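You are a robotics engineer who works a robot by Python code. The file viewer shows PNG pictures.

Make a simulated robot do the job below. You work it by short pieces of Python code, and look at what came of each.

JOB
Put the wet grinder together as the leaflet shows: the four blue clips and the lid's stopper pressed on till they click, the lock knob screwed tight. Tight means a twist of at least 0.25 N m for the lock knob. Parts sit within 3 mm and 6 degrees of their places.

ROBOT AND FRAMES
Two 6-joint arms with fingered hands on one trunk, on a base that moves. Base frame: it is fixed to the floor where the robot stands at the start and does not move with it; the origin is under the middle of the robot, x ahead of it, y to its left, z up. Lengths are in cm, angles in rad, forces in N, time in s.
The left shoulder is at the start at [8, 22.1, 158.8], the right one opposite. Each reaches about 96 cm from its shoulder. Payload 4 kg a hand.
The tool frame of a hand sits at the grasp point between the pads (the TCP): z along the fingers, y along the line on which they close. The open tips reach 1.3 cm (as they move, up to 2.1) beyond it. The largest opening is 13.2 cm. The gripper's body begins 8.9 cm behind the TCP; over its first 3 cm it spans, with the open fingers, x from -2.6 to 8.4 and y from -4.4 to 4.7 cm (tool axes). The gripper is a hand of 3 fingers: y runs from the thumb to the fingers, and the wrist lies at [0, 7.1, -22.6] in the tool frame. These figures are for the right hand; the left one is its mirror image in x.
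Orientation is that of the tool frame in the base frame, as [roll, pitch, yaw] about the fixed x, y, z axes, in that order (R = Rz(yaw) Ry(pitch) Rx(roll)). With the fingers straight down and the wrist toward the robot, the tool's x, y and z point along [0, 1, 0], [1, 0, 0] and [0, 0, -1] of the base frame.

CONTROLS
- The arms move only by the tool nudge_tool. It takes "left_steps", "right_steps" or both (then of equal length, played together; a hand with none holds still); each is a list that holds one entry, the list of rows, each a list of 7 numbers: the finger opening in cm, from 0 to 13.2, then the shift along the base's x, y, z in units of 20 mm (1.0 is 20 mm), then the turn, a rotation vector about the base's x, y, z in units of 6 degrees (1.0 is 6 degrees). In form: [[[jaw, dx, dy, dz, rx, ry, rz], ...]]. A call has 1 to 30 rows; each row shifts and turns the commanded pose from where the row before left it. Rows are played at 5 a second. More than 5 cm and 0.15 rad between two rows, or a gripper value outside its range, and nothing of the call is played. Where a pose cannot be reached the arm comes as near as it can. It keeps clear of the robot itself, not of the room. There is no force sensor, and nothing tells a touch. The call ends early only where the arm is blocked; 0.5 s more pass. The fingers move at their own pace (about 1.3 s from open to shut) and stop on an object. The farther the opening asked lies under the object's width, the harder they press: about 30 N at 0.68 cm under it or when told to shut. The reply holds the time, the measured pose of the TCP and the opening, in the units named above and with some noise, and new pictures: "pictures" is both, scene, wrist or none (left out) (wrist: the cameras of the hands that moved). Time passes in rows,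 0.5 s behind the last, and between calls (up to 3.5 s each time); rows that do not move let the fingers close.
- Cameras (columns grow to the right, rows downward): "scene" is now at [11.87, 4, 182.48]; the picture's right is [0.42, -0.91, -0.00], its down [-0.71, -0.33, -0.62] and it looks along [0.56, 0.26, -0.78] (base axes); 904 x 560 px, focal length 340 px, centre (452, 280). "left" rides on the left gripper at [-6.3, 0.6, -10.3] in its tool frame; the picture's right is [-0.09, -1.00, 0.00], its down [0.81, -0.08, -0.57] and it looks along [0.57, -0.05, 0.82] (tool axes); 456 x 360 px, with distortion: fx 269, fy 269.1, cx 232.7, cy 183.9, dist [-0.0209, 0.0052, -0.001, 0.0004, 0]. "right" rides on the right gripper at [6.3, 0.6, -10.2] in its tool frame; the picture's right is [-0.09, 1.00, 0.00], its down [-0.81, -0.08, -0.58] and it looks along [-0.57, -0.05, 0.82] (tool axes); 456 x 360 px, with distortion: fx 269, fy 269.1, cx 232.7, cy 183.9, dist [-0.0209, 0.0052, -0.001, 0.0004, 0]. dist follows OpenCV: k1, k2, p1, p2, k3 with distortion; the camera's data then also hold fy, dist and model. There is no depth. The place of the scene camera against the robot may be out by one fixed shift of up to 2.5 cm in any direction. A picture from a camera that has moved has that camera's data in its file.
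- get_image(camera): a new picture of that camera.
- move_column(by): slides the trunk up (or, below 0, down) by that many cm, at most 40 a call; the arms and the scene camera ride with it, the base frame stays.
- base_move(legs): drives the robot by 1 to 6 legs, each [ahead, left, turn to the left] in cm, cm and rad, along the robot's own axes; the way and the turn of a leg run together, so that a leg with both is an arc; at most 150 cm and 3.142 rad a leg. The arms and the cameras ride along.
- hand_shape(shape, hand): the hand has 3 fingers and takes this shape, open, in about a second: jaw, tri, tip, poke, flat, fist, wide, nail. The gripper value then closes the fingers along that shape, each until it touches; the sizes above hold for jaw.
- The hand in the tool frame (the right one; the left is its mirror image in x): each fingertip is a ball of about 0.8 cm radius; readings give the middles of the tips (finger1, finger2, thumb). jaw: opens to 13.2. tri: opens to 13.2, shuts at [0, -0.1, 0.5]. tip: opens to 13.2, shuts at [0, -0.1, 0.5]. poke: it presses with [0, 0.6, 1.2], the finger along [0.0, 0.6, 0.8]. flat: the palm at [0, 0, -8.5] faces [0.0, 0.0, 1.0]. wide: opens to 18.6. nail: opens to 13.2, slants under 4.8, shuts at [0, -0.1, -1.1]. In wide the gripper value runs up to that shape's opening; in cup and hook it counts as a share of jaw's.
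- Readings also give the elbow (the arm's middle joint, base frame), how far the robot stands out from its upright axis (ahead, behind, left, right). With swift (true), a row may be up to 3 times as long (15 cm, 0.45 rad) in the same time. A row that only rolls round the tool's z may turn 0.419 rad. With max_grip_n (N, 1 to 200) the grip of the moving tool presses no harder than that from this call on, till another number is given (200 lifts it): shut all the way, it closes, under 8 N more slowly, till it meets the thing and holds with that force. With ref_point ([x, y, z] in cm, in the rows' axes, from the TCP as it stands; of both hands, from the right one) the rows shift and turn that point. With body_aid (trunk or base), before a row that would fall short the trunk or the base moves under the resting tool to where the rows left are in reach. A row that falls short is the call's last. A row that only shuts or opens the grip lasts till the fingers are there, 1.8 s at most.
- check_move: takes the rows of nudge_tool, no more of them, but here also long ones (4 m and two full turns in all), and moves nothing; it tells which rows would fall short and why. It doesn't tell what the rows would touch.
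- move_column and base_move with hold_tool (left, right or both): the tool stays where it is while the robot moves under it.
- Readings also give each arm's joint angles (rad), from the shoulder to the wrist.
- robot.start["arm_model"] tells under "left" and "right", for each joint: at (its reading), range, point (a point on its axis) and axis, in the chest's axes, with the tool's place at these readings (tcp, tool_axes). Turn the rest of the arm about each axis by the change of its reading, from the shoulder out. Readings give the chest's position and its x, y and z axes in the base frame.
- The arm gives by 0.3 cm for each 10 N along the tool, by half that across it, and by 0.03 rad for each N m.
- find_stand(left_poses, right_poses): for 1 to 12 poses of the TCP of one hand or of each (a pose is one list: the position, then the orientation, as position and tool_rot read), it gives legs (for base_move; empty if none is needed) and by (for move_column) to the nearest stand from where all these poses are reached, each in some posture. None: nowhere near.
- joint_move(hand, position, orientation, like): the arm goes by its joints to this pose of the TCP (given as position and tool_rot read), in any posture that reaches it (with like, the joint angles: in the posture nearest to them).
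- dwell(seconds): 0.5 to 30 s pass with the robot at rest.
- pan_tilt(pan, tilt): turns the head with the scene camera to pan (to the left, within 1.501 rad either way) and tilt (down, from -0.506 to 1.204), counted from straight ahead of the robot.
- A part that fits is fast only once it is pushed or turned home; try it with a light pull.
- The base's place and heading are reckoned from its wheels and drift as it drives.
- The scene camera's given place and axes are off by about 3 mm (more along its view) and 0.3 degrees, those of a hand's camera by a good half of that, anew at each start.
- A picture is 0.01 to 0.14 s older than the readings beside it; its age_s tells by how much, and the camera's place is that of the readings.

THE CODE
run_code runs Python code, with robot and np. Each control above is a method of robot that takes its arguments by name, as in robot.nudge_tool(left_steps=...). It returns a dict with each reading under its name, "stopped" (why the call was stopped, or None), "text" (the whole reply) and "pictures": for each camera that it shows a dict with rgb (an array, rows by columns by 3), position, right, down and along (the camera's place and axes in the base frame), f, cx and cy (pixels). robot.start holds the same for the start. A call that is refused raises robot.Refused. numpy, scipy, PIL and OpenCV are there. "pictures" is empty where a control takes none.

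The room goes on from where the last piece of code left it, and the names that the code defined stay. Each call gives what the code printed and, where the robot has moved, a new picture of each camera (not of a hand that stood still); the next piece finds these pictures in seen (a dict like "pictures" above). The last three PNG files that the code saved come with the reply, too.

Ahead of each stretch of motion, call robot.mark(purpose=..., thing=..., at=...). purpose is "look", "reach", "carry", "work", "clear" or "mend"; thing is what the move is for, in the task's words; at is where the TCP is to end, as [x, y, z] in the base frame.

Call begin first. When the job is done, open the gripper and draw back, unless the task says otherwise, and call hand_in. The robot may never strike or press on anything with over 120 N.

Request:
begin()

```text
The code runs in /workdir/runs/start0.
clock: 0.0
left_position: [48.16, 59.46, 101.37]
left_tool_rot: [-3.139, 0.0, 1.571]
left_gripper_width: 13.2
left_shape: jaw
left_fingertips: [[-1.18, 7.31, 0.48], [1.14, 7.38, 0.6], [-0.04, -7.46, 0.47]]
left_joint angles: [0.672, 0.672, 0.0, 0.787, -0.454, -1.995, -0.747]
left_elbow: [28.81, 38.38, 131.84]
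right_position: [60.41, -31.52, 98.53]
right_tool_rot: [-3.14, 0.001, 1.572]
right_gripper_width: 13.2
right_shape: jaw
right_fingertips: [[1.13, 7.44, 0.48], [-1.2, 7.42, 0.47], [0.02, -7.56, 0.41]]
right_joint angles: [0.159, 0.719, 0.0, 0.616, -0.112, -2.023, -0.171]
right_elbow: [35.25, -26.79, 133.24]
trunk travel left (down, up): [-84.0, 0.0]
robot x, y, heading: [-0.13, -0.57, 0.0]
stands out: [73.5, 29.0, 65.0, 35.9]
chest position: [0.6, 0.08, 158.72]
chest axes: [[1.0, 0.0, -0.0033], [0.0, 1.0, -0.0008], [0.0033, 0.0008, 1.0]]
head pan, tilt: [0.436, 0.899]
at 0 s; pictures: scene, right, left
```

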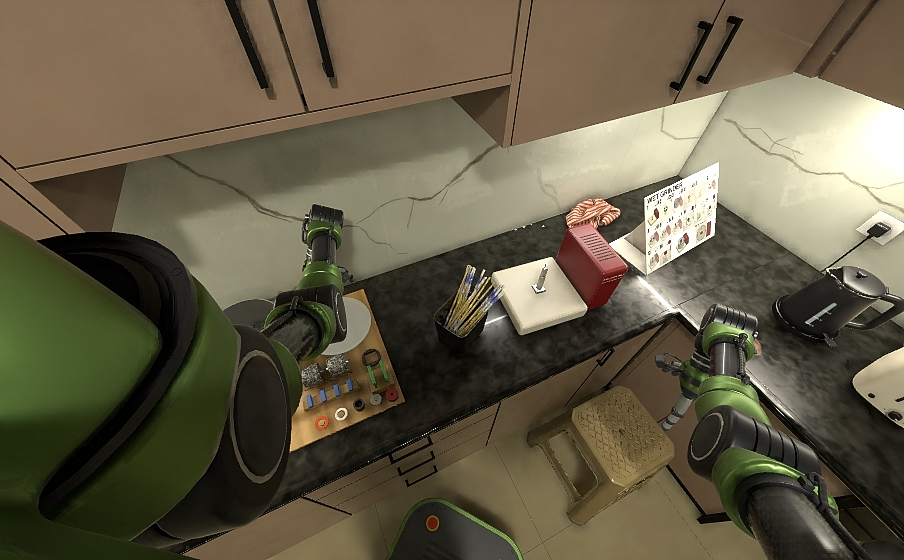

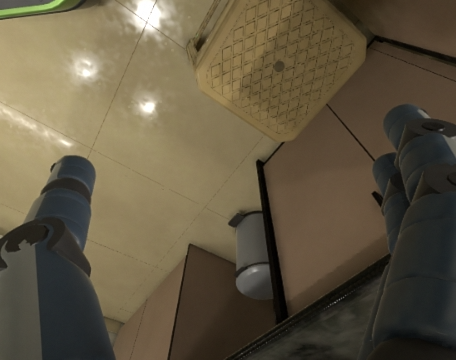

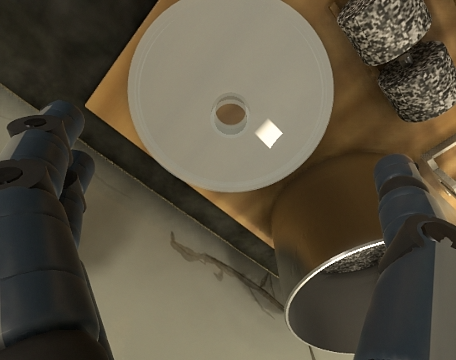

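```python
from PIL import Image
import cv2, json
print(robot.start.keys())
P=robot.start['pictures']
for k,v in P.items():
    print(k,{a:(b if a!='rgb' else b.shape) for a,b in v.items()})
print(robot.start['arm_model'])
def crop(im,box,s,name):
    x0,y0,x1,y1=box
    c=im[y0:y1,x0:x1]
    c=cv2.resize(c,None,fx=s,fy=s,interpolation=cv2.INTER_CUBIC)
    Image.fromarray(c).save(name)
im=P['scene']['rgb']
crop(im,(600,150,740,290),7,'a.png')
crop(im,(210,270,430,460),5,'b.png')
crop(im,(420,190,660,360),4,'c.png')
```

```text
dict_keys(['stopped', 'text', 'clock', 'left_position', 'left_tool_rot', 'left_gripper_width', 'left_shape', 'left_fingertips', 'left_joint angles', 'left_elbow', 'right_position', 'right_tool_rot', 'right_gripper_width', 'right_shape', 'right_fingertips', 'right_joint angles', 'right_elbow', 'trunk travel left (down, up)', 'robot x, y, heading', 'stands out', 'chest position', 'chest axes', 'head pan, tilt', 'pictures', 'arm_model'])
scene {'position': array([ 11.87,   4.  , 182.48]), 'right': array([ 4.222e-01, -9.065e-01, -7.000e-04]), 'down': array([-0.7111, -0.3307, -0.6205]), 'along': array([ 0.5622,  0.2624, -0.7842]), 'f': 340.0, 'cx': 452.0, 'cy': 280.0, 'age_s': 0.034, 'rgb': (560, 904, 3)}
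right {'position': array([ 60.86, -25.12, 108.74]), 'right': array([ 0.9957, -0.0926, -0.0023]), 'down': array([-0.0743, -0.8142,  0.5758]), 'along': array([-0.0552, -0.5732, -0.8175]), 'f': 269.0, 'cx': 232.7, 'cy': 183.9, 'fy': 269.1, 'dist': array([-0.0209,  0.0052, -0.001 ,  0.0004,  0.    ]), 'model': 'radial', 'age_s': 0.035, 'rgb': (360, 456, 3)}
left {'position': array([ 48.52,  53.1 , 111.63]), 'right': array([-9.956e-01, -9.350e-02,  7.000e-04]), 'down': array([-0.0761,  0.8144,  0.5753]), 'along': array([-0.0543,  0.5727, -0.818 ]), 'f': 269.0, 'cx': 232.7, 'cy': 183.9, 'fy': 269.1, 'dist': array([-0.0209,  0.0052, -0.001 ,  0.0004,  0.    ]), 'model': 'radial', 'age_s': 0.015, 'rgb': (360, 456, 3)}
{'left': {'at': [0.67248, 0.67143, 0.0, 0.78645, -0.45344, -1.99543, -0.7463], 'range': [[-1.8675, 1.8675], [-1.15192, 2.16421], [0.0, 0.0], [0.03491, 2.56563], [-2.86234, 2.86234], [-2.00713, 2.00713], [-3.00197, 3.00197]], 'point': [[7.45, 21.95, 10.42], [7.48, 21.96, 0.06], [12.98, 26.33, -8.73], [28.14, 38.36, -26.86], [36.33, 44.88, -31.83], [54.41, 59.27, -34.38], [49.94, 59.28, -39.77]], 'axis': [[-0.0033, -0.0008, 1.0], [0.623, -0.7822, 0.0014], [0.0, 0.0, 0.0], [0.623, -0.7822, 0.0014], [-0.7776, -0.6191, 0.1096], [0.5229, -0.7336, -0.4341], [0.6385, -0.0002, 0.7696]], 'slides': [False, False, False, False, False, False, False], 'tcp': [47.47, 59.29, -56.98], 'tool_axes': [[-0.0005, 1.0, 0.0007], [1.0, 0.0005, 0.0055], [0.0055, 0.0008, -1.0]]}, 'right': {'at': [0.15813, 0.7182, 0.0, 0.61593, -0.1124, -2.02231, -0.17104], 'range': [[-1.8675, 1.8675], [-1.15192, 2.16421], [0.0, 0.0], [0.03491, 2.56563], [-2.86234, 2.86234], [-2.00713, 2.00713], [-3.00197, 3.00197]], 'point': [[7.45, -22.22, 10.38], [7.48, -22.21, 0.02], [14.82, -23.37, -8.43], [34.75, -26.52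, -25.63], [44.4, -28.05, -31.86], [66.75, -31.6, -37.24], [62.27, -31.6, -42.62]], 'axis': [[0.0033, 0.0008, -1.0], [-0.1574, -0.9875, -0.0013], [0.0, 0.0, 0.0], [-0.1574, -0.9875, -0.0013], [0.9608, -0.1528, -0.2314], [-0.1308, -0.9855, 0.1078], [-0.6393, 0.0008, -0.7689]], 'slides': [False, False, False, False, False, False, False], 'tcp': [59.78, -31.58, -59.83], 'tool_axes': [[0.0, 1.0, 0.001], [1.0, 0.0, 0.0045], [0.0045, 0.001, -1.0]]}}
at 0 s; pictures: a.png, b.png, c.png
```

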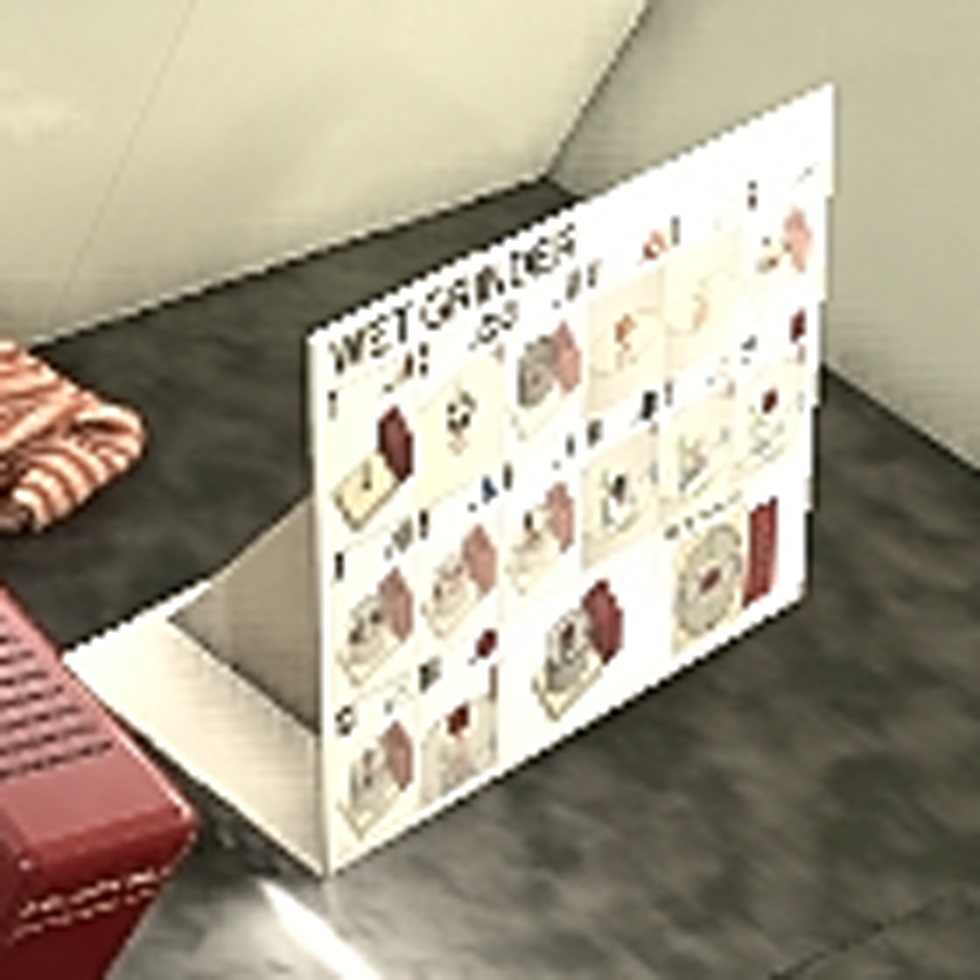

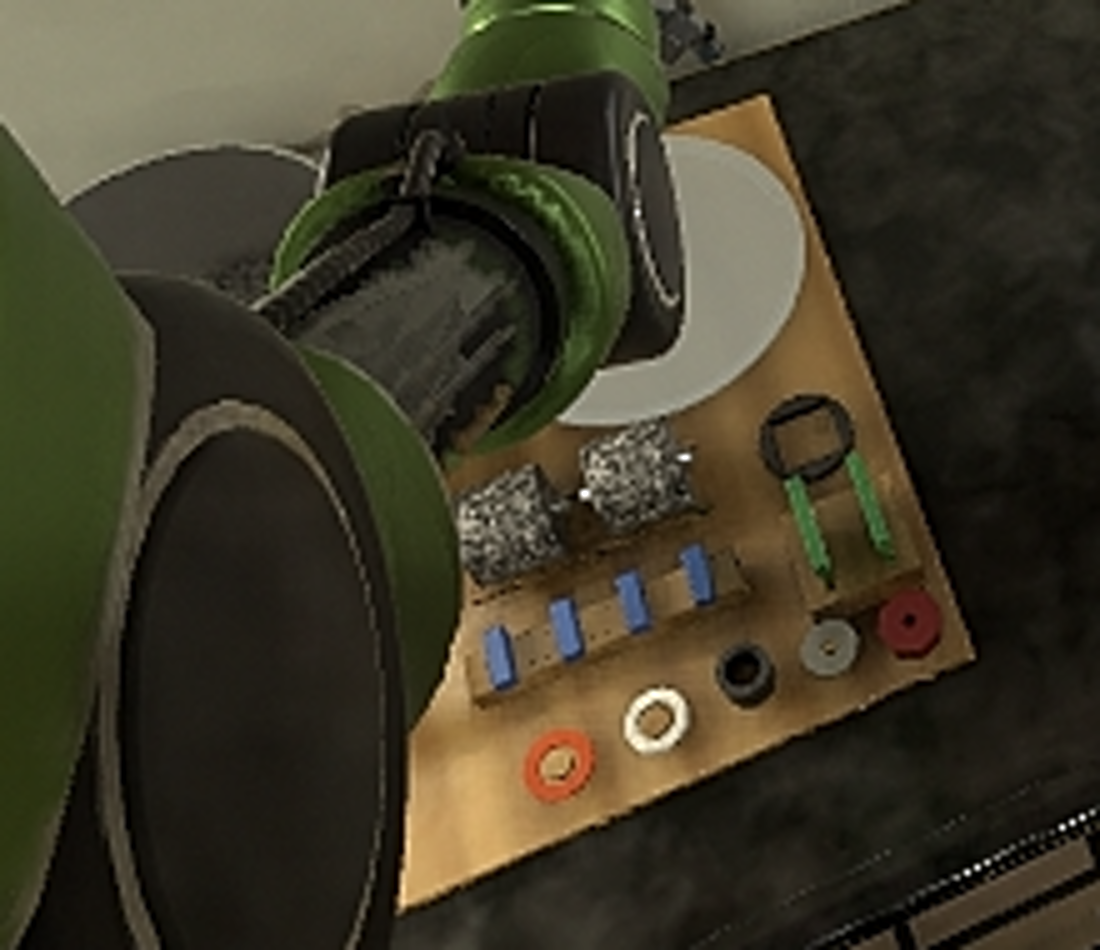

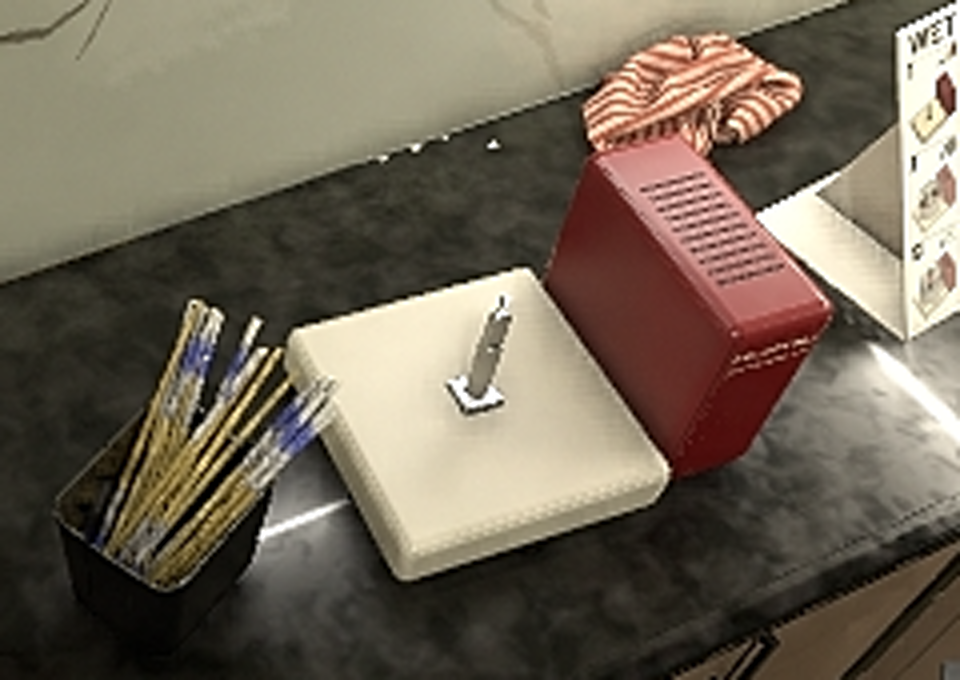

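```python
from scipy.spatial.transform import Rotation as Rot
np.set_printoptions(precision=2,suppress=True,linewidth=150)
def ray(c,u,v):
    if 'dist' in c:
        K=np.array([[c['f'],0,c['cx']],[0,c.get('fy',c['f']),c['cy']],[0,0,1]])
        x,y=cv2.undistortPoints(np.array([[[u,v]]],float),K,np.array(c['dist'],float))[0,0]
    else:
        x,y=(u-c['cx'])/c['f'],(v-c['cy'])/c['f']
    d=x*np.array(c['right'])+y*np.array(c['down'])+np.array(c['along'])
    return np.array(c['position'],float),d/np.linalg.norm(d)
def onz(c,u,v,z):
    o,d=ray(c,u,v); return o+d*(z-o[2])/d[2]
def proj(c,p):
    p=np.atleast_2d(np.array(p,float))-np.array(c['position'])
    x,y,z=p@np.array(c['right']),p@np.array(c['down']),p@np.array(c['along'])
    x=x/z;y=y/z
    if 'dist' in c:
        k1,k2,p1,p2,k3=c['dist'];r2=x*x+y*y;k=1+k1*r2+k2*r2*r2+k3*r2**3
        x,y=x*k+2*p1*x*y+p2*(r2+2*x*x),y*k+p1*(r2+2*y*y)+2*p2*x*y
    return np.squeeze(np.stack([c['cx']+c['f']*x,c['cy']+c.get('fy',c['f'])*y],-1))
def tri(*obs):
    A=np.zeros((3,3));b=np.zeros(3);R=[]
    for c,u,v in obs:
        o,d=ray(c,u,v);M=np.eye(3)-np.outer(d,d);A+=M;b+=M@o;R.append((o,M))
    p=np.linalg.solve(A,b)
    return p,[round(float(np.linalg.norm(M@(p-o))),2) for o,M in R]
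S0=P['scene'];L0=P['left']
# board corner
print(tri((S0,210+768/5,270+95/5),(L0,85,106)))
for z in (74,76,78,80):
  print(z)
  for n,(u,v) in dict(boardFR=(363.6,289),boardNR=(405,401.8),base1=(521,335),leafL=(647,275),leafR=(715,235),corner=(678,311),wallcorner=(678,175),cup=(460,348)).items():
    print(' ',n,onz(S0,u,v,z))
```

```text
(array([64.27, 64.16, 83.75]), [0.96, 0.96])
74
  boardFR [70.63 70.32 74.  ]
  boardNR [38.72 33.02 74.  ]
  base1 [77.21  7.06 74.  ]
  leafL [125.85 -31.34  74.  ]
  leafR [163.62 -56.99  74.  ]
  corner [112.2  -43.75  74.  ]
  wallcorner [206.21 -39.54  74.  ]
  cup [63.21 24.89 74.  ]
76
  boardFR [69.55 69.09 76.  ]
  boardNR [38.23 32.49 76.  ]
  base1 [76.  7. 76.]
  leafL [123.75 -30.69  76.  ]
  leafR [160.83 -55.87  76.  ]
  corner [110.35 -42.87  76.  ]
  wallcorner [202.63 -38.74  76.  ]
  cup [62.27 24.51 76.  ]
78
  boardFR [68.47 67.87 78.  ]
  boardNR [37.73 31.95 78.  ]
  base1 [74.8   6.95 78.  ]
  leafL [121.65 -30.04  78.  ]
  leafR [158.03 -54.74  78.  ]
  corner [108.5  -41.99  78.  ]
  wallcorner [199.05 -37.94  78.  ]
  cup [61.32 24.12 78.  ]
80
  boardFR [67.38 66.65 80.  ]
  boardNR [37.24 31.42 80.  ]
  base1 [73.59  6.89 80.  ]
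  leafL [119.55 -29.39  80.  ]
  leafR [155.23 -53.62  80.  ]
  corner [106.65 -41.11  80.  ]
  wallcorner [195.46 -37.13  80.  ]
  cup [60.37 23.74 80.  ]
at 0 s; pictures: none, as the robot has not moved
```

```python
def ortho(c,z,xr,yr,s,name=None,grid=10,rot=0,org=(0,0)):
    # picture: up = +x, left = +y (in frame turned by rot about org)
    xs=np.arange(xr[1],xr[0],-1/s);ys=np.arange(yr[1],yr[0],-1/s)
    Y,X=np.meshgrid(ys,xs)
    cr,sr=np.cos(rot),np.sin(rot)
    pts=np.stack([org[0]+cr*X.ravel()-sr*Y.ravel(),org[1]+sr*X.ravel()+cr*Y.ravel(),np.full(X.size,z)],1)
    uv=proj(c,pts).astype(np.float32)
    dep=(pts-np.array(c['position']))@np.array(c['along'])
    uv[dep<=0]=-100
    out=cv2.remap(c['rgb'],uv[:,0].reshape(X.shape),uv[:,1].reshape(X.shape),cv2.INTER_CUBIC)
    out=np.ascontiguousarray(out)
    if grid:
        for x in np.arange(np.ceil(xr[0]/grid)*grid,xr[1],grid):
            r=int(round((xr[1]-x)*s));cv2.line(out,(0,r),(12,r),(0,255,255),1);cv2.putText(out,'%g'%x,(14,r+4),0,0.4,(0,255,255),1)
            for y in np.arange(np.ceil(yr[0]/grid)*grid,yr[1],grid):
                cc=int(round((yr[1]-y)*s));cv2.drawMarker(out,(cc,r),(0,255,255),0,5,1)
        for y in np.arange(np.ceil(yr[0]/grid)*grid,yr[1],grid):
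            cc=int(round((yr[1]-y)*s));cv2.putText(out,'%g'%y,(cc-8,12),0,0.4,(0,255,255),1)
    if name: Image.fromarray(out).save(name)
    return out
ortho(S0,82,(-20,200),(-130,120),4.5,'a.png')
for z in (80,82,84):print(onz(S0,185,552,z),onz(S0,678,311,z),onz(S0,904,490,z))
```

```text
[-15.21  60.82  80.  ] [106.65 -41.11  80.  ] [ 71.89 -96.6   80.  ]
[-14.68  59.71  82.  ] [104.8  -40.23  82.  ] [ 70.72 -94.64  82.  ]
[-14.15  58.6   84.  ] [102.95 -39.35  84.  ] [ 69.55 -92.68  84.  ]
at 0 s; pictures: a.png
```

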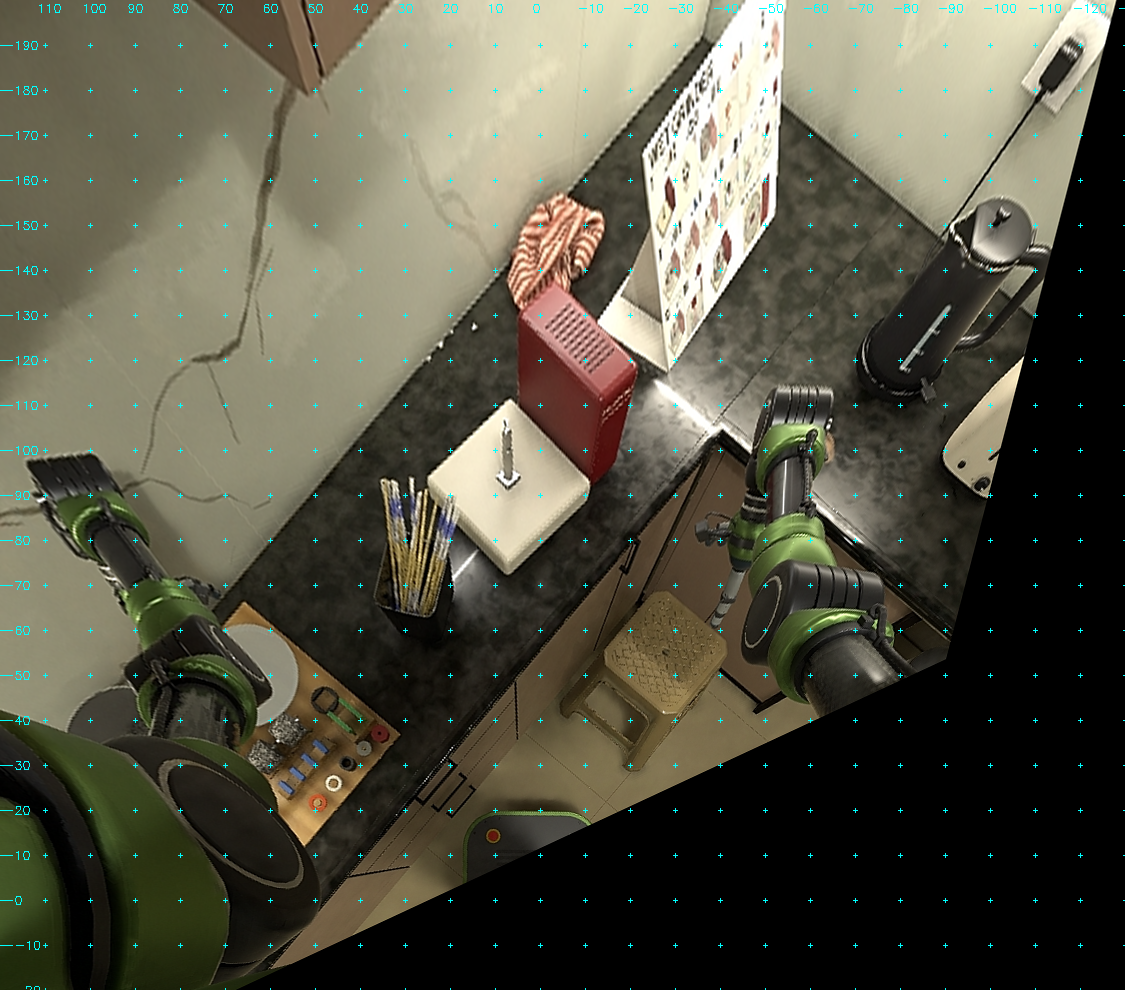

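```python
TH=np.radians(50.1)
def Rz(a): return Rot.from_euler('z',a).as_matrix()
RC=Rz(TH)
def toC(p): return np.array(p,float)@RC
def toB(p): return np.array(p,float)@RC.T
def onplane(c,u,v,n,d0):
    o,d=ray(c,u,v);n=np.array(n,float);return o+d*(d0-n@o)/(n@d)
for n,uv in dict(f1=(530,443),f2=(578,523),f0=(527,437)).items(): print(n,toC(onz(S0,*uv,0)))
for z in (25,30,35):
    print(z,[toC(onz(S0,*uv,z)) for uv in [(573,410),(622,386),(675,452),(617,488)]])
for z in (20,30,40):
    print('base',z,[onz(S0,*uv,z) for uv in [(388,558),(410,507),(435,498),(480,520),(522,556)]])
print('wall',toC(onz(S0,678,175,82)),toC(onz(S0,400,269,82)))
for X in (60,62,65):
  print(X,[toC(onplane(S0,u,v,RC[:,0],X)) for u,v in [(30,181),(510,85),(505,148),(795,72)]])
print('side', [toC(onplane(S0,u,v,RC[:,0],96.5)) for u,v in [(452,97),(128,160)]])
print([toC(onz(S0,u,v,82)) for u,v in [(647,275),(715,235),(460,348),(521,335),(405,401.8),(363.6,289)]])
print([toC(onplane(S0,u,v,RC[:,0],x)) for u,v,x in [(644,197,53.3),(719,162,57)]])
crop(im,(360,370,720,560),3,'a.png')
```

```text
f1 [ 31.63 -58.97   0.  ]
f2 [ -4.59 -60.07   0.  ]
f0 [ 34.62 -59.15   0.  ]
25 [array([ 32.17, -77.09,  25.  ]), array([  31.34, -105.04,   25.  ]), array([  -0.16, -105.19,   25.  ]), array([  0.08, -73.96,  25.  ])]
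30 [array([ 31.49, -74.85,  30.  ]), array([  30.69, -101.91,   30.  ]), array([   0.18, -102.05,   30.  ]), array([  0.42, -71.82,  30.  ])]
35 [array([ 30.81, -72.61,  35.  ]), array([ 30.03, -98.79,  35.  ]), array([  0.52, -98.92,  35.  ]), array([  0.75, -69.68,  35.  ])]
base 20 [array([-0.55, 24.46, 20.  ]), array([16.65, 24.82, 20.  ]), array([23.57, 17.15, 20.  ]), array([24.5 , -2.07, 20.  ]), array([ 20.94, -20.31,  20.  ])]
base 30 [array([ 0.22, 23.2 , 30.  ]), array([16.36, 23.54, 30.  ]), array([22.85, 16.34, 30.  ]), array([23.72, -1.7 , 30.  ]), array([ 20.38, -18.81,  30.  ])]
base 40 [array([ 0.98, 21.94, 40.  ]), array([16.06, 22.26, 40.  ]), array([22.13, 15.53, 40.  ]), array([22.95, -1.33, 40.  ]), array([ 19.82, -17.31,  40.  ])]
wall [  95.21 -170.51   82.  ] [ 96.15 -24.33  82.  ]
60 [array([ 60.  ,  22.53, 159.54]), array([ 60.  , -40.02, 158.91]), array([ 60.  , -40.66, 147.74]), array([  60.  , -126.43,  147.28])]
62 [array([ 62.  ,  23.71, 158.61]), array([ 62.  , -41.38, 157.96]), array([ 62.  , -42.04, 146.33]), array([  62.  , -131.29,  145.85])]
65 [array([ 65.  ,  25.47, 157.21]), array([ 65.  , -43.41, 156.52]), array([ 65.  , -44.11, 144.21]), array([  65.  , -138.58,  143.71])]
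side [array([ 96.5 , -46.76, 141.55]), array([ 96.5 ,  27.45, 142.67])]
[array([  53.29, -108.53,   82.  ]), array([  57.51, -150.61,   82.  ]), array([ 56.03, -30.61,  82.  ]), array([ 51.67, -51.15,  82.  ]), array([47.26, -8.38, 82.  ]), array([92.72, -8.9 , 82.  ])]
[array([ 53.3 , -80.14, 128.02]), array([  57.  , -112.83,  126.94])]
at 0 s; pictures: a.png
```

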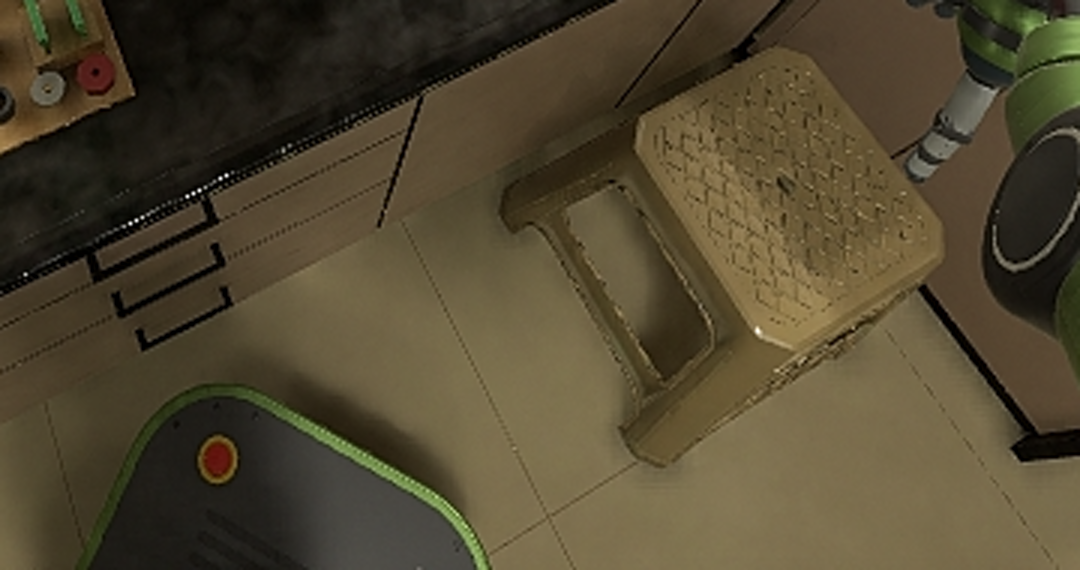

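```python
from scipy.optimize import least_squares
from scipy.spatial.transform import Slerp
AM=robot.start['arm_model']
ST={k:v for k,v in robot.start.items() if k not in('pictures','arm_model')}
def upd(r):
    for k,v in r.items():
        if k not in('pictures','arm_model'): ST[k]=v
    return r
IDX=[0,1,3,4,5,6]
def rv(w):
    w=np.array(w,float);t=np.linalg.norm(w)
    if t<1e-12: return np.eye(3)
    k=w/t;K=np.array([[0,-k[2],k[1]],[k[2],0,-k[0]],[-k[1],k[0],0]])
    return np.eye(3)+np.sin(t)*K+(1-np.cos(t))*K@K
def logR(R): return Rot.from_matrix(R).as_rotvec()
def orth(M):
    U,_,V=np.linalg.svd(M);return U@V
def fk(h,q,pts=False):
    m=AM[h];R=np.eye(3);t=np.zeros(3);PT=[]
    for i in range(7):
        p=np.array(m['point'][i]);PT.append(R@p+t)
        if i==2: continue
        a=np.array(m['axis'][i]);a=a/np.linalg.norm(a)
        Ri=rv(a*(q[i]-m['at'][i]))
        t=R@(p-Ri@p)+t;R=R@Ri
    out=(R@np.array(m['tcp'])+t,R@orth(np.array(m['tool_axes']).T))
    return out+(np.array(PT),) if pts else out
def chest(): # in C frame
    return toC(ST['chest position']),RC.T@orth(np.array(ST['chest axes']).T)
def pose(h,r=None):
    r=r or ST
    return toC(r[h+'_position']),RC.T@Rot.from_euler('xyz',r[h+'_tool_rot']).as_matrix()
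def ik(h,p,R,q0=None,ch=None):
    cp,cR=ch or chest()
    pl=cR.T@(np.array(p)-cp);Rl=cR.T@R
    rg=np.array(AM[h]['range'])[IDX]
    q0=np.array(ST[h+'_joint angles'] if q0 is None else q0,float)
    def full(x):
        q=np.zeros(7);q[IDX]=x;return q
    def f(x):
        a,b=fk(h,full(x));return np.r_[a-pl,20*logR(b@Rl.T)]
    s=least_squares(f,np.clip(q0[IDX],rg[:,0]+1e-4,rg[:,1]-1e-4),bounds=(rg[:,0],rg[:,1]),max_nfev=60)
    return full(s.x),np.linalg.norm(s.fun)
def down(psi,tilt=0,about=None):
    # fingers down, tool y at azimuth psi (deg, counter frame)
    a=np.radians(psi);y=np.array([np.cos(a),np.sin(a),0]);z=np.array([0,0,-1.]);x=np.cross(y,z)
    R=np.stack([x,y,z],1)
    if tilt: R=rv(np.radians(tilt)*np.array(about,float)/np.linalg.norm(about))@R
    return R
def camC(c):
    d=dict(c)
    for k in('position','right','down','along'): d[k]=toC(c[k])
    return d
for h in('left','right'):
    cp,cR=chest();p,R,PT=fk(h,ST[h+'_joint angles'],True)
    print(cp+cR@p,pose(h)[0],np.degrees(logR(cR@R@pose(h)[1].T)))
    print(pose(h)[1]); print((PT@cR.T+cp))
print(robot.start['text'])
import inspect
print([m for m in dir(robot) if not m.startswith('_')])
```

```text
[ 76.28   1.29 101.58] [ 76.51   1.19 101.37] [-0.22 -0.24 -0.06]
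[[ 0.77  0.64 -0.  ]
 [ 0.64 -0.77  0.  ]
 [ 0.   -0.   -1.  ]]
[[ 22.09   7.93 169.1 ]
 [ 22.09   7.94 158.74]
 [ 28.95   6.54 149.93]
 [ 47.86   2.65 131.75]
 [ 58.11   0.55 126.76]
 [ 80.74  -4.1  124.17]
 [ 77.88  -0.65 118.79]]
[ 14.39 -66.45  98.77] [ 14.57 -66.56  98.53] [-0.08 -0.18 -0.13]
[[ 0.77  0.64 -0.  ]
 [ 0.64 -0.77  0.  ]
 [-0.   -0.   -1.  ]]
[[-11.79 -20.4  169.09]
 [-11.79 -20.39 158.73]
 [ -8.   -26.76 150.27]
 [  2.31 -44.06 133.02]
 [  7.31 -52.44 126.77]
 [ 18.89 -71.86 121.34]
 [ 16.01 -68.41 115.97]]
clock: 0.0
left_position: [48.16, 59.46, 101.37]
left_tool_rot: [-3.139, 0.0, 1.571]
left_gripper_width: 13.2
left_shape: jaw
left_fingertips: [[-1.18, 7.31, 0.48], [1.14, 7.38, 0.6], [-0.04, -7.46, 0.47]]
left_joint angles: [0.672, 0.672, 0.0, 0.787, -0.454, -1.995, -0.747]
left_elbow: [28.81, 38.38, 131.84]
right_position: [60.41, -31.52, 98.53]
right_tool_rot: [-3.14, 0.001, 1.572]
right_gripper_width: 13.2
right_shape: jaw
right_fingertips: [[1.13, 7.44, 0.48], [-1.2, 7.42, 0.47], [0.02, -7.56, 0.41]]
right_joint angles: [0.159, 0.719, 0.0, 0.616, -0.112, -2.023, -0.171]
right_elbow: [35.25, -26.79, 133.24]
trunk travel left (down, up): [-84.0, 0.0]
robot x, y, heading: [-0.13, -0.57, 0.0]
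stands out: [73.5, 29.0, 65.0, 35.9]
chest position: [0.6, 0.08, 158.72]
chest axes: [[1.0, 0.0, -0.0033], [0.0, 1.0, -0.0008], [0.0033, 0.0008, 1.0]]
head pan, tilt: [0.436, 0.899]
['Refused', 'start']
at 0 s; pictures: none, as the robot has not moved
```

```python
CMD={h:list(pose(h))+[13.2] for h in('left','right')}
def resync(h): CMD[h][0],CMD[h][1]=pose(h)
def interp_path(start,wps,v=3.8,w=0.125,blend=3.0,n=None,ease=True):
    # start, wps: (p,R,jaw[,v]); returns list of (p,R,jaw)
    K=[start]+list(wps);T=[0]
    for a,b in zip(K[:-1],K[1:]):
        vv=b[3] if len(b)>3 else v
        T.append(T[-1]+max(np.linalg.norm(np.array(b[0])-a[0])/vv,np.linalg.norm(logR(b[1]@a[1].T))/w,abs(b[2]-a[2])/2.5,1e-3))
    T=np.array(T);sl=Slerp(T,Rot.from_matrix([k[1] for k in K]));PP=np.array([k[0] for k in K],float);J=[k[2] for k in K]
    win=(min(blend,max(T[-1],0.01)) if ease else 0.0)
    N=n or max(1,int(np.ceil(T[-1]+win-0.3)))
    out=[]
    for i in range(1,N+1):
        t=i/N*(T[-1]+win)
        ts=np.clip(t-np.linspace(0,win,9),0,T[-1])
        p=np.array([np.interp(ts,T,PP[:,k]).mean() for k in range(3)])
        out.append((p,sl(np.clip(ts.mean(),0,T[-1])).as_matrix(),float(np.interp(ts,T,J).mean())))
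    return out
def rows_of(start,path):
    rows=[];p0,R0=start[0],start[1]
    for p,R,j in path:
        rows.append([float(np.clip(j,0,18.6))]+list(map(float,toB(p-p0)/2))+list(map(float,toB(logR(R@R0.T))/np.radians(6))))
        p0,R0=p,R
    return rows
OBS={'counter':('box',(36,-170,0),(96,120,82.5)),'counter2':('box',(-150,-170,0),(36,-106,82.5)),
 'wall':('box',(96,-200,0),(120,200,250)),'cabL':('box',(59,-42,156),(96,120,250)),'cabR':('box',(59,-170,143),(96,-41,250)),'cabLL':('box',(59,25,142),(96,120,250)),
 'cup':('box',(52,-42,82),(70,-24,108)),'motor':('box',(50,-88,82),(74,-74,107)),
 'leaf1':('box',(53,-152,82),(75,-108,91)),'leaf2':('box',(59,-152,82),(75,-108,100)),'leaf3':('box',(64,-152,82),(75,-108,109)),
 'drum':('cyl',(80,30),11,82,100),'shaft':('cyl',(63,-62),1,82,102),'kettle':('cyl',(15,-140),11,82,108)}
def dist_obs(o,P_):
    if o[0]=='box':
        lo,hi=np.array(o[1]),np.array(o[2]);d=np.maximum(lo-P_,P_-hi)
        return np.linalg.norm(np.maximum(d,0),axis=1)+np.minimum(d.max(1),0)
    dr=np.linalg.norm(P_[:,:2]-np.array(o[1]),axis=1)-o[2];dz=np.maximum(o[3]-P_[:,2],P_[:,2]-o[4])
    return np.hypot(np.maximum(dr,0),np.maximum(dz,0))+np.minimum(np.maximum(dr,dz),0)
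def spheres(h,q,jaw,ch=None):
    cp,cR=ch or chest();p,R,PT=fk(h,q,True);PT=PT@cR.T+cp;p=cp+cR@p;R=cR@R
    S=[];m=1 if h=='right' else -1
    for t in np.linspace(0.3,1,5): S.append(('upper',PT[1]+(PT[3]-PT[1])*t,7.5))
    for t in np.linspace(0,1,7): S.append(('fore',PT[3]+(PT[5]-PT[3])*t,6))
    S.append(('wrist',PT[5],7.5));S.append(('wrist',PT[6],5))
    for nm,l,r in [('palm',(0,0,-11.5),4.8),('cam',(6.3*m,0.6,-11.5),2.6)]: S.append((nm,p+R@np.array(l),r))
    for s in(1,-1):
        S.append(('tip',p+R@np.array([0,s*(jaw/2+0.8),0.4]),0.9));S.append(('fing',p+R@np.array([0,s*(jaw/4+3.6),-4.5]),1.8))
    return S
def check(h,path,ch=None,q0=None,skip=(),verbose=True,thr=4):
    q=np.array(ST[h+'_joint angles'] if q0 is None else q0);worst={};errs=[];Q=[]
    for i,(p,R,j) in enumerate(path):
        q,e=ik(h,p,R,q,ch);errs.append(e);Q.append(q)
        S=spheres(h,q,j,ch);C_=np.array([s[1] for s in S]);r=np.array([s[2] for s in S])
        for n,o in OBS.items():
            if n in skip: continue
            d=dist_obs(o,C_)-r;k=d.argmin()
            if d[k]<worst.get(n,(thr,))[0]: worst[n]=(round(float(d[k]),1),S[k][0],i)
    Q=np.array(Q);rg=np.array(AM[h]['range'])
    mar=np.minimum(Q-rg[:,0],rg[:,1]-Q).min(0)[IDX]
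    if verbose: print(h,'rows',len(path),'ikerr %.2f@%d'%(max(errs),np.argmax(errs)),'margins',mar,'maxdq %.2f'%(np.abs(np.diff(Q,axis=0)).max() if len(Q)>1 else 0),'qend',Q[-1][IDX],worst)
    return Q,max(errs),worst
def W(h,p=None,R=None,j=None,v=None):
    w=(np.array(CMD[h][0] if p is None else p,float),CMD[h][1] if R is None else R,CMD[h][2] if j is None else j)
    return w+((v,) if v else ())
def plan(h,wps,**k): return interp_path(tuple(CMD[h]),wps,**k)
def play(paths,pictures=None,**kw):
    N=max(len(p) for p in paths.values())
    paths={h:list(p)+[p[-1]]*(N-len(p)) for h,p in paths.items()}
    nch=int(np.ceil(N/30));cuts=np.linspace(0,N,nch+1).round().astype(int)
    for a,b in zip(cuts[:-1],cuts[1:]):
        args={h+'_steps':[rows_of(CMD[h],p[a:b])] for h,p in paths.items()}
        if pictures: args['pictures']=pictures
        r=upd(robot.nudge_tool(**args,**kw))
        for h,p in paths.items(): CMD[h]=[p[b-1][0].copy(),p[b-1][1].copy(),p[b-1][2]]
        if r['stopped']:
            print('STOPPED',r['stopped']);print(r['text'])
            break
    for h in paths: report(h)
    return r
def report(h):
    p,R=pose(h);print(h,'at',p,'err',p-CMD[h][0],'rot',np.degrees(logR(R@CMD[h][1].T)),'jaw',ST[h+'_gripper_width'],'t',ST['clock'])
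def mark(purpose,thing,p): robot.mark(purpose=purpose,thing=thing,at=[round(float(x),1) for x in toB(p)])
CAMT={'right':(np.array([6.3,0.6,-10.2]),np.array([-0.57,-0.05,0.82])),'left':(np.array([-6.3,0.6,-10.3]),np.array([0.57,-0.05,0.82]))}
def chest_at(x,y,hd,z): return np.array([x+0.7,y+0.6,z]),Rz(np.radians(hd))
# leaflet pose search
def lookpose(h,cam,tgt,roll):
    c,a=CAMT[h];a=a/np.linalg.norm(a);d=np.array(tgt,float)-cam;d/=np.linalg.norm(d)
    R0=Rot.align_vectors([d,[0,0,1]],[a,[1 if h=='right' else -1,0,0]],weights=[1e3,1])[0].as_matrix()
    R=rv(d*np.radians(roll))@R0
    return np.array(cam)-R@c,R
ch=chest_at(7,-30,0,135)
for cam,tg in [((43,-113,110),(62,-119,95)),((42,-125,112),(64,-138,95))]:
  for roll in range(-180,180,30):
    p,R=lookpose('right',np.array(cam,float),tg,roll)
    best=None
    for q0 in ([-1.0,0.5,0,0.5,1.5,1,0],[-1.0,0.5,0,0.5,-1.5,1,0],[-1.0,0.5,0,0.5,1.5,-1,0],[-1.0,0.5,0,0.5,-1.5,-1,0],[-1,.5,0,.5,0,-1,2],[-1,.5,0,.5,0,-1,-2]):
        q,e=ik('right',p,R,q0,ch)
        if e<0.1 and q[5]<0: best=q;break
    print(cam,roll,p,'z',R[:,2],'y',R[:,1],best if best is None else best[IDX])
```

```text
(43, -113, 110) -180 [  51.77 -115.75  102.27] z [ 0.32 -0.04 -0.95] y [0.28 0.96 0.06] [ 1.06  0.89  1.07 -0.27 -1.31 -2.24]
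(43, -113, 110) -150 [  51.92 -115.46  102.35] z [ 0.46  0.21 -0.86] y [0.52 0.72 0.45] [ 1.13  1.15  0.58 -0.12 -1.44 -1.94]
(43, -113, 110) -120 [  52.13 -115.28  102.55] z [ 0.65  0.34 -0.68] y [0.61 0.3  0.73] None
(43, -113, 110) -90 [  52.34 -115.27  102.81] z [ 0.83  0.33 -0.44] y [ 0.52 -0.2   0.83] None
(43, -113, 110) -60 [  52.49 -115.42  103.07] z [ 0.96  0.18 -0.22] y [ 0.29 -0.65  0.71] None
(43, -113, 110) -30 [  52.55 -115.7   103.25] z [ 0.99 -0.07 -0.08] y [-0.03 -0.91  0.4 ] None
(43, -113, 110) 0 [  52.5  -116.02  103.31] z [ 0.93 -0.36 -0.04] y [-0.36 -0.93  0.  ] [ 1.36  0.89  0.49  1.51 -1.68 -0.17]
(43, -113, 110) 30 [  52.34 -116.31  103.23] z [ 0.79 -0.6  -0.12] y [-0.6  -0.7  -0.39] [ 1.31  0.58  1.03  1.72 -1.29  0.39]
(43, -113, 110) 60 [  52.13 -116.49  103.04] z [ 0.6  -0.74 -0.31] y [-0.69 -0.28 -0.67] [ 1.22  0.43  1.32  1.66 -0.8   0.89]
(43, -113, 110) 90 [  51.92 -116.5   102.77] z [ 0.42 -0.73 -0.54] y [-0.6   0.23 -0.77] [ 1.12  0.41  1.48  0.96 -0.41  1.9 ]
(43, -113, 110) 120 [  51.77 -116.35  102.52] z [ 0.29 -0.58 -0.76] y [-0.36  0.67 -0.65] None
(43, -113, 110) 150 [  51.71 -116.07  102.33] z [ 0.25 -0.32 -0.91] y [-0.04  0.94 -0.34] [ 1.03  0.69  1.35 -0.3  -1.   -2.58]
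(42, -125, 112) -180 [  50.29 -129.88  104.82] z [ 0.35 -0.13 -0.93] y [0.49 0.87 0.06] None
(42, -125, 112) -150 [  50.5  -129.63  104.9 ] z [ 0.54  0.07 -0.84] y [0.65 0.6  0.47] None
(42, -125, 112) -120 [  50.74 -129.5   105.11] z [ 0.74  0.17 -0.65] y [0.62 0.18 0.76] None
(42, -125, 112) -90 [  50.93 -129.52  105.38] z [ 0.91  0.13 -0.4 ] y [ 0.42 -0.29  0.86] None
(42, -125, 112) -60 [  51.04 -129.7   105.65] z [ 0.98 -0.04 -0.17] y [ 0.1  -0.67  0.73] None
(42, -125, 112) -30 [  51.02 -129.98  105.84] z [ 0.96 -0.3  -0.02] y [-0.26 -0.87  0.42] None
(42, -125, 112) 0 [  50.89 -130.28  105.9 ] z [ 0.83 -0.56  0.02] y [-0.56 -0.83 -0.  ] None
(42, -125, 112) 30 [  50.68 -130.53  105.82] z [ 0.64 -0.77 -0.07] y [-0.72 -0.56 -0.41] None
(42, -125, 112) 60 [  50.45 -130.66  105.62] z [ 0.43 -0.86 -0.26] y [-0.69 -0.13 -0.71] [ 1.24  0.82  0.7   2.06 -0.68  0.39]
(42, -125, 112) 90 [  50.25 -130.63  105.34] z [ 0.27 -0.82 -0.5 ] y [-0.49  0.33 -0.8 ] [ 1.16  0.78  0.9   1.71 -0.15  1.12]
(42, -125, 112) 120 [  50.15 -130.45  105.08] z [ 0.19 -0.65 -0.73] y [-0.17  0.72 -0.68] [ 1.11  0.9   0.85 -0.59 -0.36 -2.53]
(42, -125, 112) 150 [  50.16 -130.18  104.88] z [ 0.22 -0.4  -0.89] y [ 0.19  0.91 -0.36] [ 1.11  1.18  0.45 -0.62 -0.65 -2.12]
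at 0 s; pictures: none, as the robot has not moved
```

```python
def rob2C(p): # robot frame -> C
    x,y,hd=ST['robot x, y, heading'];return toC(Rz(hd)@np.array(p,float)+[x,y,0])
pl=plan('left',[W('left',rob2C((38,42,120)),down(-90-50.1))])
pr=plan('right',[W('right',rob2C((26,-50,124)),down(70-50.1))],n=len(pl))
Ql,_,_=check('left',pl);Qr,_,_=check('right',pr)
print(np.abs(np.array(rows_of(CMD['right'],pr))).max(0))
print(robot.check_move(left_steps=[rows_of(CMD['left'],pl)],right_steps=[rows_of(CMD['right'],pr)])['text'])
```

```text
left rows 16 ikerr 1.53@4 margins [1.2  1.19 0.26 2.08 0.   0.65] maxdq 0.19 qend [ 0.39  0.04  2.31 -0.69 -1.94 -2.35] {}
right rows 16 ikerr 26.23@15 margins [1.05 0.99 0.   2.09 0.   0.93] maxdq 0.35 qend [ 0.82  1.18  0.03 -0.7  -1.88 -2.07] {}
[13.2   1.34  0.74  0.99  0.    0.    0.91]
left hand would fall short: row 2, 3, 4, 5, 6, 7, 8, 9, 10, 11, 12, 13, 14 (row 2: joint 5 at its end (1 is at the shoulder); short by 0.8 cm and 0.035 rad; another posture of the arm reaches the last pose; with body_aid the robot looks for a place from which the rows are in reach)
right hand would fall short: row 1, 2, 3, 4, 5, 6, 7, 8, 9, 10, 11, 12, 13, 14, 15, 16 (row 1: joint 5 at its end (1 is at the shoulder); short by 0.7 cm and 0.017 rad; no clear posture reaches the last pose from here; it does with the base 7.1 cm ahead and 7.1 to the left; it does with the tool turned by [-0.244, 0.087, 0.0] rad about the base axes; with body_aid the robot looks for a place from which the rows are in reach)
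left fingertips at the last pose, as now bent (base frame): [[36.5, 33.9, 119.6], [38.9, 33.9, 119.6], [37.7, 48.8, 119.7]]
right fingertips at the last pose, as now bent (base frame): [[27.1, -43.2, 123.6], [29.4, -44.0, 123.6], [23.1, -57.6, 123.7]]
at 0 s; pictures: scene
```

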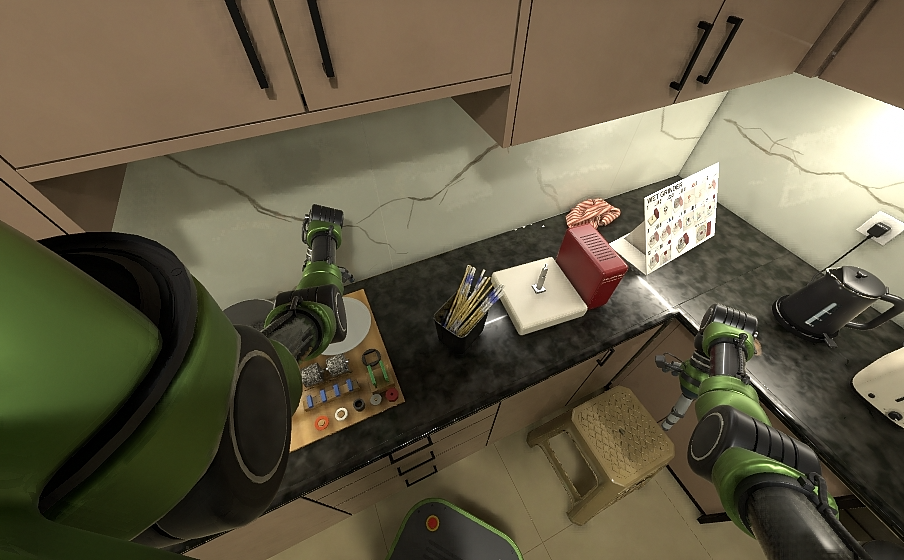

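```python
def ik_all(h,p,R,ch=None):
    cp,cR=ch or chest();out=[]
    az=np.arctan2(*(cR.T@(np.array(p)-cp)-[7.5,22 if h=='left' else -22,0])[1::-1])*(1 if h=='left' else -1)
    for a,b,c in [(0,-1.2,0),(0,-1.2,2.2),(0,-1.2,-2.2),(1.5,-1,0),(-1.5,-1,0),(1.5,-1,2),(-1.5,-1,-2),(1.5,-1,-2),(-1.5,-1,2),(0,1,0),(2,1,1),(-2,1,-1)]:
        q,e=ik(h,p,R,[az,0.6,0,1.2,a,b,c],ch)
        if e<0.1 and not any(np.abs(q-o).max()<0.05 for o in out): out.append(q)
    return out
def fkC(h,q,ch=None):
    cp,cR=ch or chest();p,R=fk(h,q);return cp+cR@p,cR@R
def jplan(h,p,R,j=None,qg=None,v=3.8,w=0.125,n=None,via=()):
    q0=np.array(ST[h+'_joint angles']);j=CMD[h][2] if j is None else j
    if qg is None:
        c=ik_all(h,p,R);qg=min(c,key=lambda q:np.abs(q-q0).sum())
    p0,R0=fkC(h,q0);dp=CMD[h][0]-p0;dw=logR(CMD[h][1]@R0.T)
    K=np.array([q0]+list(via)+[qg]);wps=[]
    for t in np.linspace(0,1,25)[1:]:
        q=np.array([np.interp(t,np.linspace(0,1,len(K)),K[:,i]) for i in range(7)])
        a,b=fkC(h,q);wps.append((a+dp*(1-t),rv(dw*(1-t))@b,CMD[h][2]+(j-CMD[h][2])*t))
    wps[-1]=(np.array(p,float),R,j)
    return plan(h,wps,v=v,w=w,n=n)
pr=jplan('right',rob2C((26,-50,124)),down(70-50.1))
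pl=jplan('left',rob2C((38,42,120)),down(-90-50.1))
n=max(len(pl),len(pr))
pr=jplan('right',rob2C((26,-50,124)),down(70-50.1),n=n)
pl=jplan('left',rob2C((38,42,120)),down(-90-50.1),n=n)
Ql,_,_=check('left',pl);Qr,_,_=check('right',pr)
print(np.array([p[0] for p in pl])[::2])
print(robot.check_move(left_steps=[rows_of(CMD['left'],pl)],right_steps=[rows_of(CMD['right'],pr)])['text'])
```

```text
Traceback (most recent call last):
  File "code8", line 22, in <module>
    pr=jplan('right',rob2C((26,-50,124)),down(70-50.1))
  File "code8", line 14, in jplan
    c=ik_all(h,p,R);qg=min(c,key=lambda q:np.abs(q-q0).sum())
                       ~~~^^^^^^^^^^^^^^^^^^^^^^^^^^^^^^^^^^^
ValueError: min() iterable argument is empty
at 0 s; pictures: none, as the robot has not moved
```

```python
_,Rleaf=lookpose('right',np.array((43,-113,110.)),(62,-119,95),150)
Rr0=Rz(-TH)@Rleaf
tr=rob2C((28,-62,116));tl=rob2C((38,42,120));Rl0=down(-90-50.1)
print(ik_all('right',tr,Rr0),ik_all('left',tl,Rl0))
n=max(len(jplan('right',tr,Rr0)),len(jplan('left',tl,Rl0)))
pr=jplan('right',tr,Rr0,n=n);pl=jplan('left',tl,Rl0,n=n)
Ql,_,_=check('left',pl);Qr,_,_=check('right',pr)
print(np.array([p[0] for p in pl])[::2])
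print(robot.check_move(left_steps=[rows_of(CMD['left'],pl)],right_steps=[rows_of(CMD['right'],pr)])['text'])
```

```text
[array([ 1.09, -0.15,  0.  ,  2.22, -0.23, -1.02, -2.65])] [array([ 0.39,  0.04,  0.  ,  2.31, -0.69, -1.94, -2.35]), array([0.39, 0.04, 0.  , 2.31, 2.45, 1.94, 0.79])]
left rows 21 ikerr 0.00@20 margins [1.2  1.19 0.26 2.17 0.02 0.65] maxdq 0.10 qend [ 0.39  0.04  2.31 -0.69 -1.94 -2.35] {}
right rows 21 ikerr 0.00@19 margins [0.77 1.   0.34 2.63 0.02 0.35] maxdq 0.15 qend [ 1.09 -0.15  2.22 -0.23 -1.02 -2.65] {}
[[ 76.48   1.   101.46]
 [ 76.19  -0.1  102.08]
 [ 75.37  -1.96 103.38]
 [ 73.94  -3.62 105.05]
 [ 71.96  -4.83 107.  ]
 [ 69.48  -5.53 109.19]
 [ 66.58  -5.66 111.59]
 [ 63.33  -5.2  114.19]
 [ 59.81  -4.1  117.  ]
 [ 57.13  -2.99 119.15]
 [ 56.08  -2.48 120.  ]]
every row is in reach
left fingertips at the last pose, as now bent (base frame): [[36.5, 33.9, 119.6], [38.9, 33.9, 119.6], [37.7, 48.8, 119.7]]
right fingertips at the last pose, as now bent (base frame): [[26.4, -55.9, 112.8], [28.7, -55.6, 113.4], [28.1, -69.7, 118.3]]
at 0 s; pictures: scene
```

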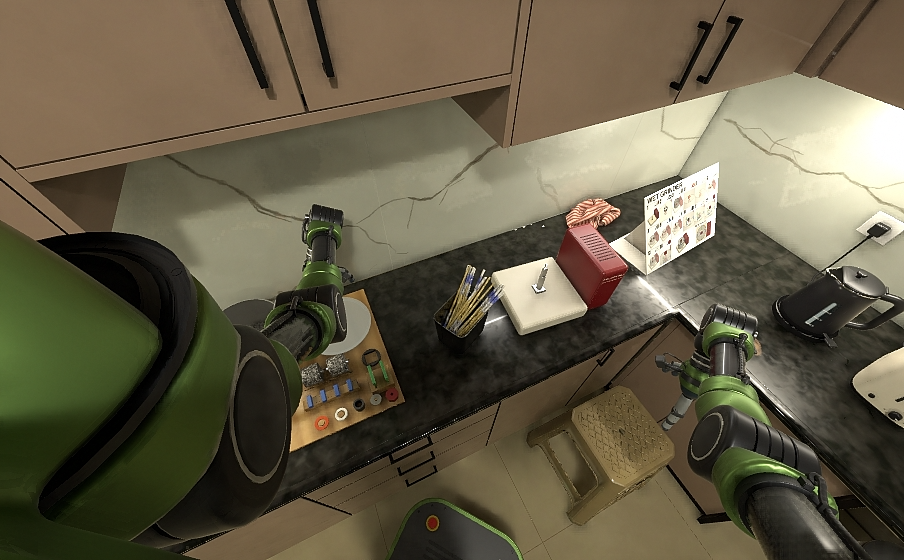

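```python
IM={}
def snap(cam,name=None,n=1):
    ims=[]
    for i in range(n):
        r=upd(robot.get_image(camera=cam));c=r['pictures'][cam];ims.append(c['rgb'].astype(np.float32))
    c=camC(c);c['rgb']=np.clip(np.mean(ims,0)+0.5,0,255).astype(np.uint8)
    if name: IM[name]=c
    return c
IM['S0']=camC(S0);IM['L0']=camC(L0)
mark('look','leaflet and parts (hands up for the drive)',tl)
r=play({'left':pl,'right':pr})
print(r['text'])
snap('left','L1',3);snap('scene','S1',3)
```

```text
left at [ 55.91  -2.31 120.13] err [-0.16  0.16  0.13] rot [ 0.1  -0.11  0.29] jaw 13.2 t 5.7
right at [-30.14 -61.34 116.17] err [-0.02  0.18  0.17] rot [-0.06  0.18 -0.08] jaw 13.2 t 5.7
clock: 5.7
left_position: [37.64, 41.41, 120.13]
left_tool_rot: [-3.139, 0.0, 0.005]
left_gripper_width: 13.2
left_shape: jaw
left_fingertips: [[-1.18, 7.31, 0.48], [1.14, 7.38, 0.6], [-0.04, -7.46, 0.47]]
left_joint angles: [0.391, 0.03, 0.0, 2.32, -0.695, -1.944, -2.353]
left_elbow: [12.35, 24.01, 121.25]
right_position: [27.72, -62.47, 116.17]
right_tool_rot: [-2.777, 0.226, -3.013]
right_gripper_width: 13.2
right_shape: jaw
right_fingertips: [[1.13, 7.44, 0.48], [-1.2, 7.42, 0.47], [0.02, -7.56, 0.41]]
right_joint angles: [1.098, -0.155, 0.0, 2.229, -0.227, -1.019, -2.658]
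right_elbow: [6.92, -20.36, 121.02]
left joints allow a turn about the tool's z of: [0.698, 0.0]
right joints allow a turn about the tool's z of: [1.396, -0.175]
trunk travel left (down, up): [-84.0, 0.0]
robot x, y, heading: [-0.13, -0.57, 0.0]
stands out: [43.2, 29.0, 50.0, 71.1]
chest position: [0.08, -0.03, 158.87]
chest axes: [[1.0, 0.0, -0.0012], [0.0, 1.0, 0.0002], [0.0012, -0.0002, 1.0]]
head pan, tilt: [0.436, 0.899]
at 6 s; pictures: scene, right, left
```

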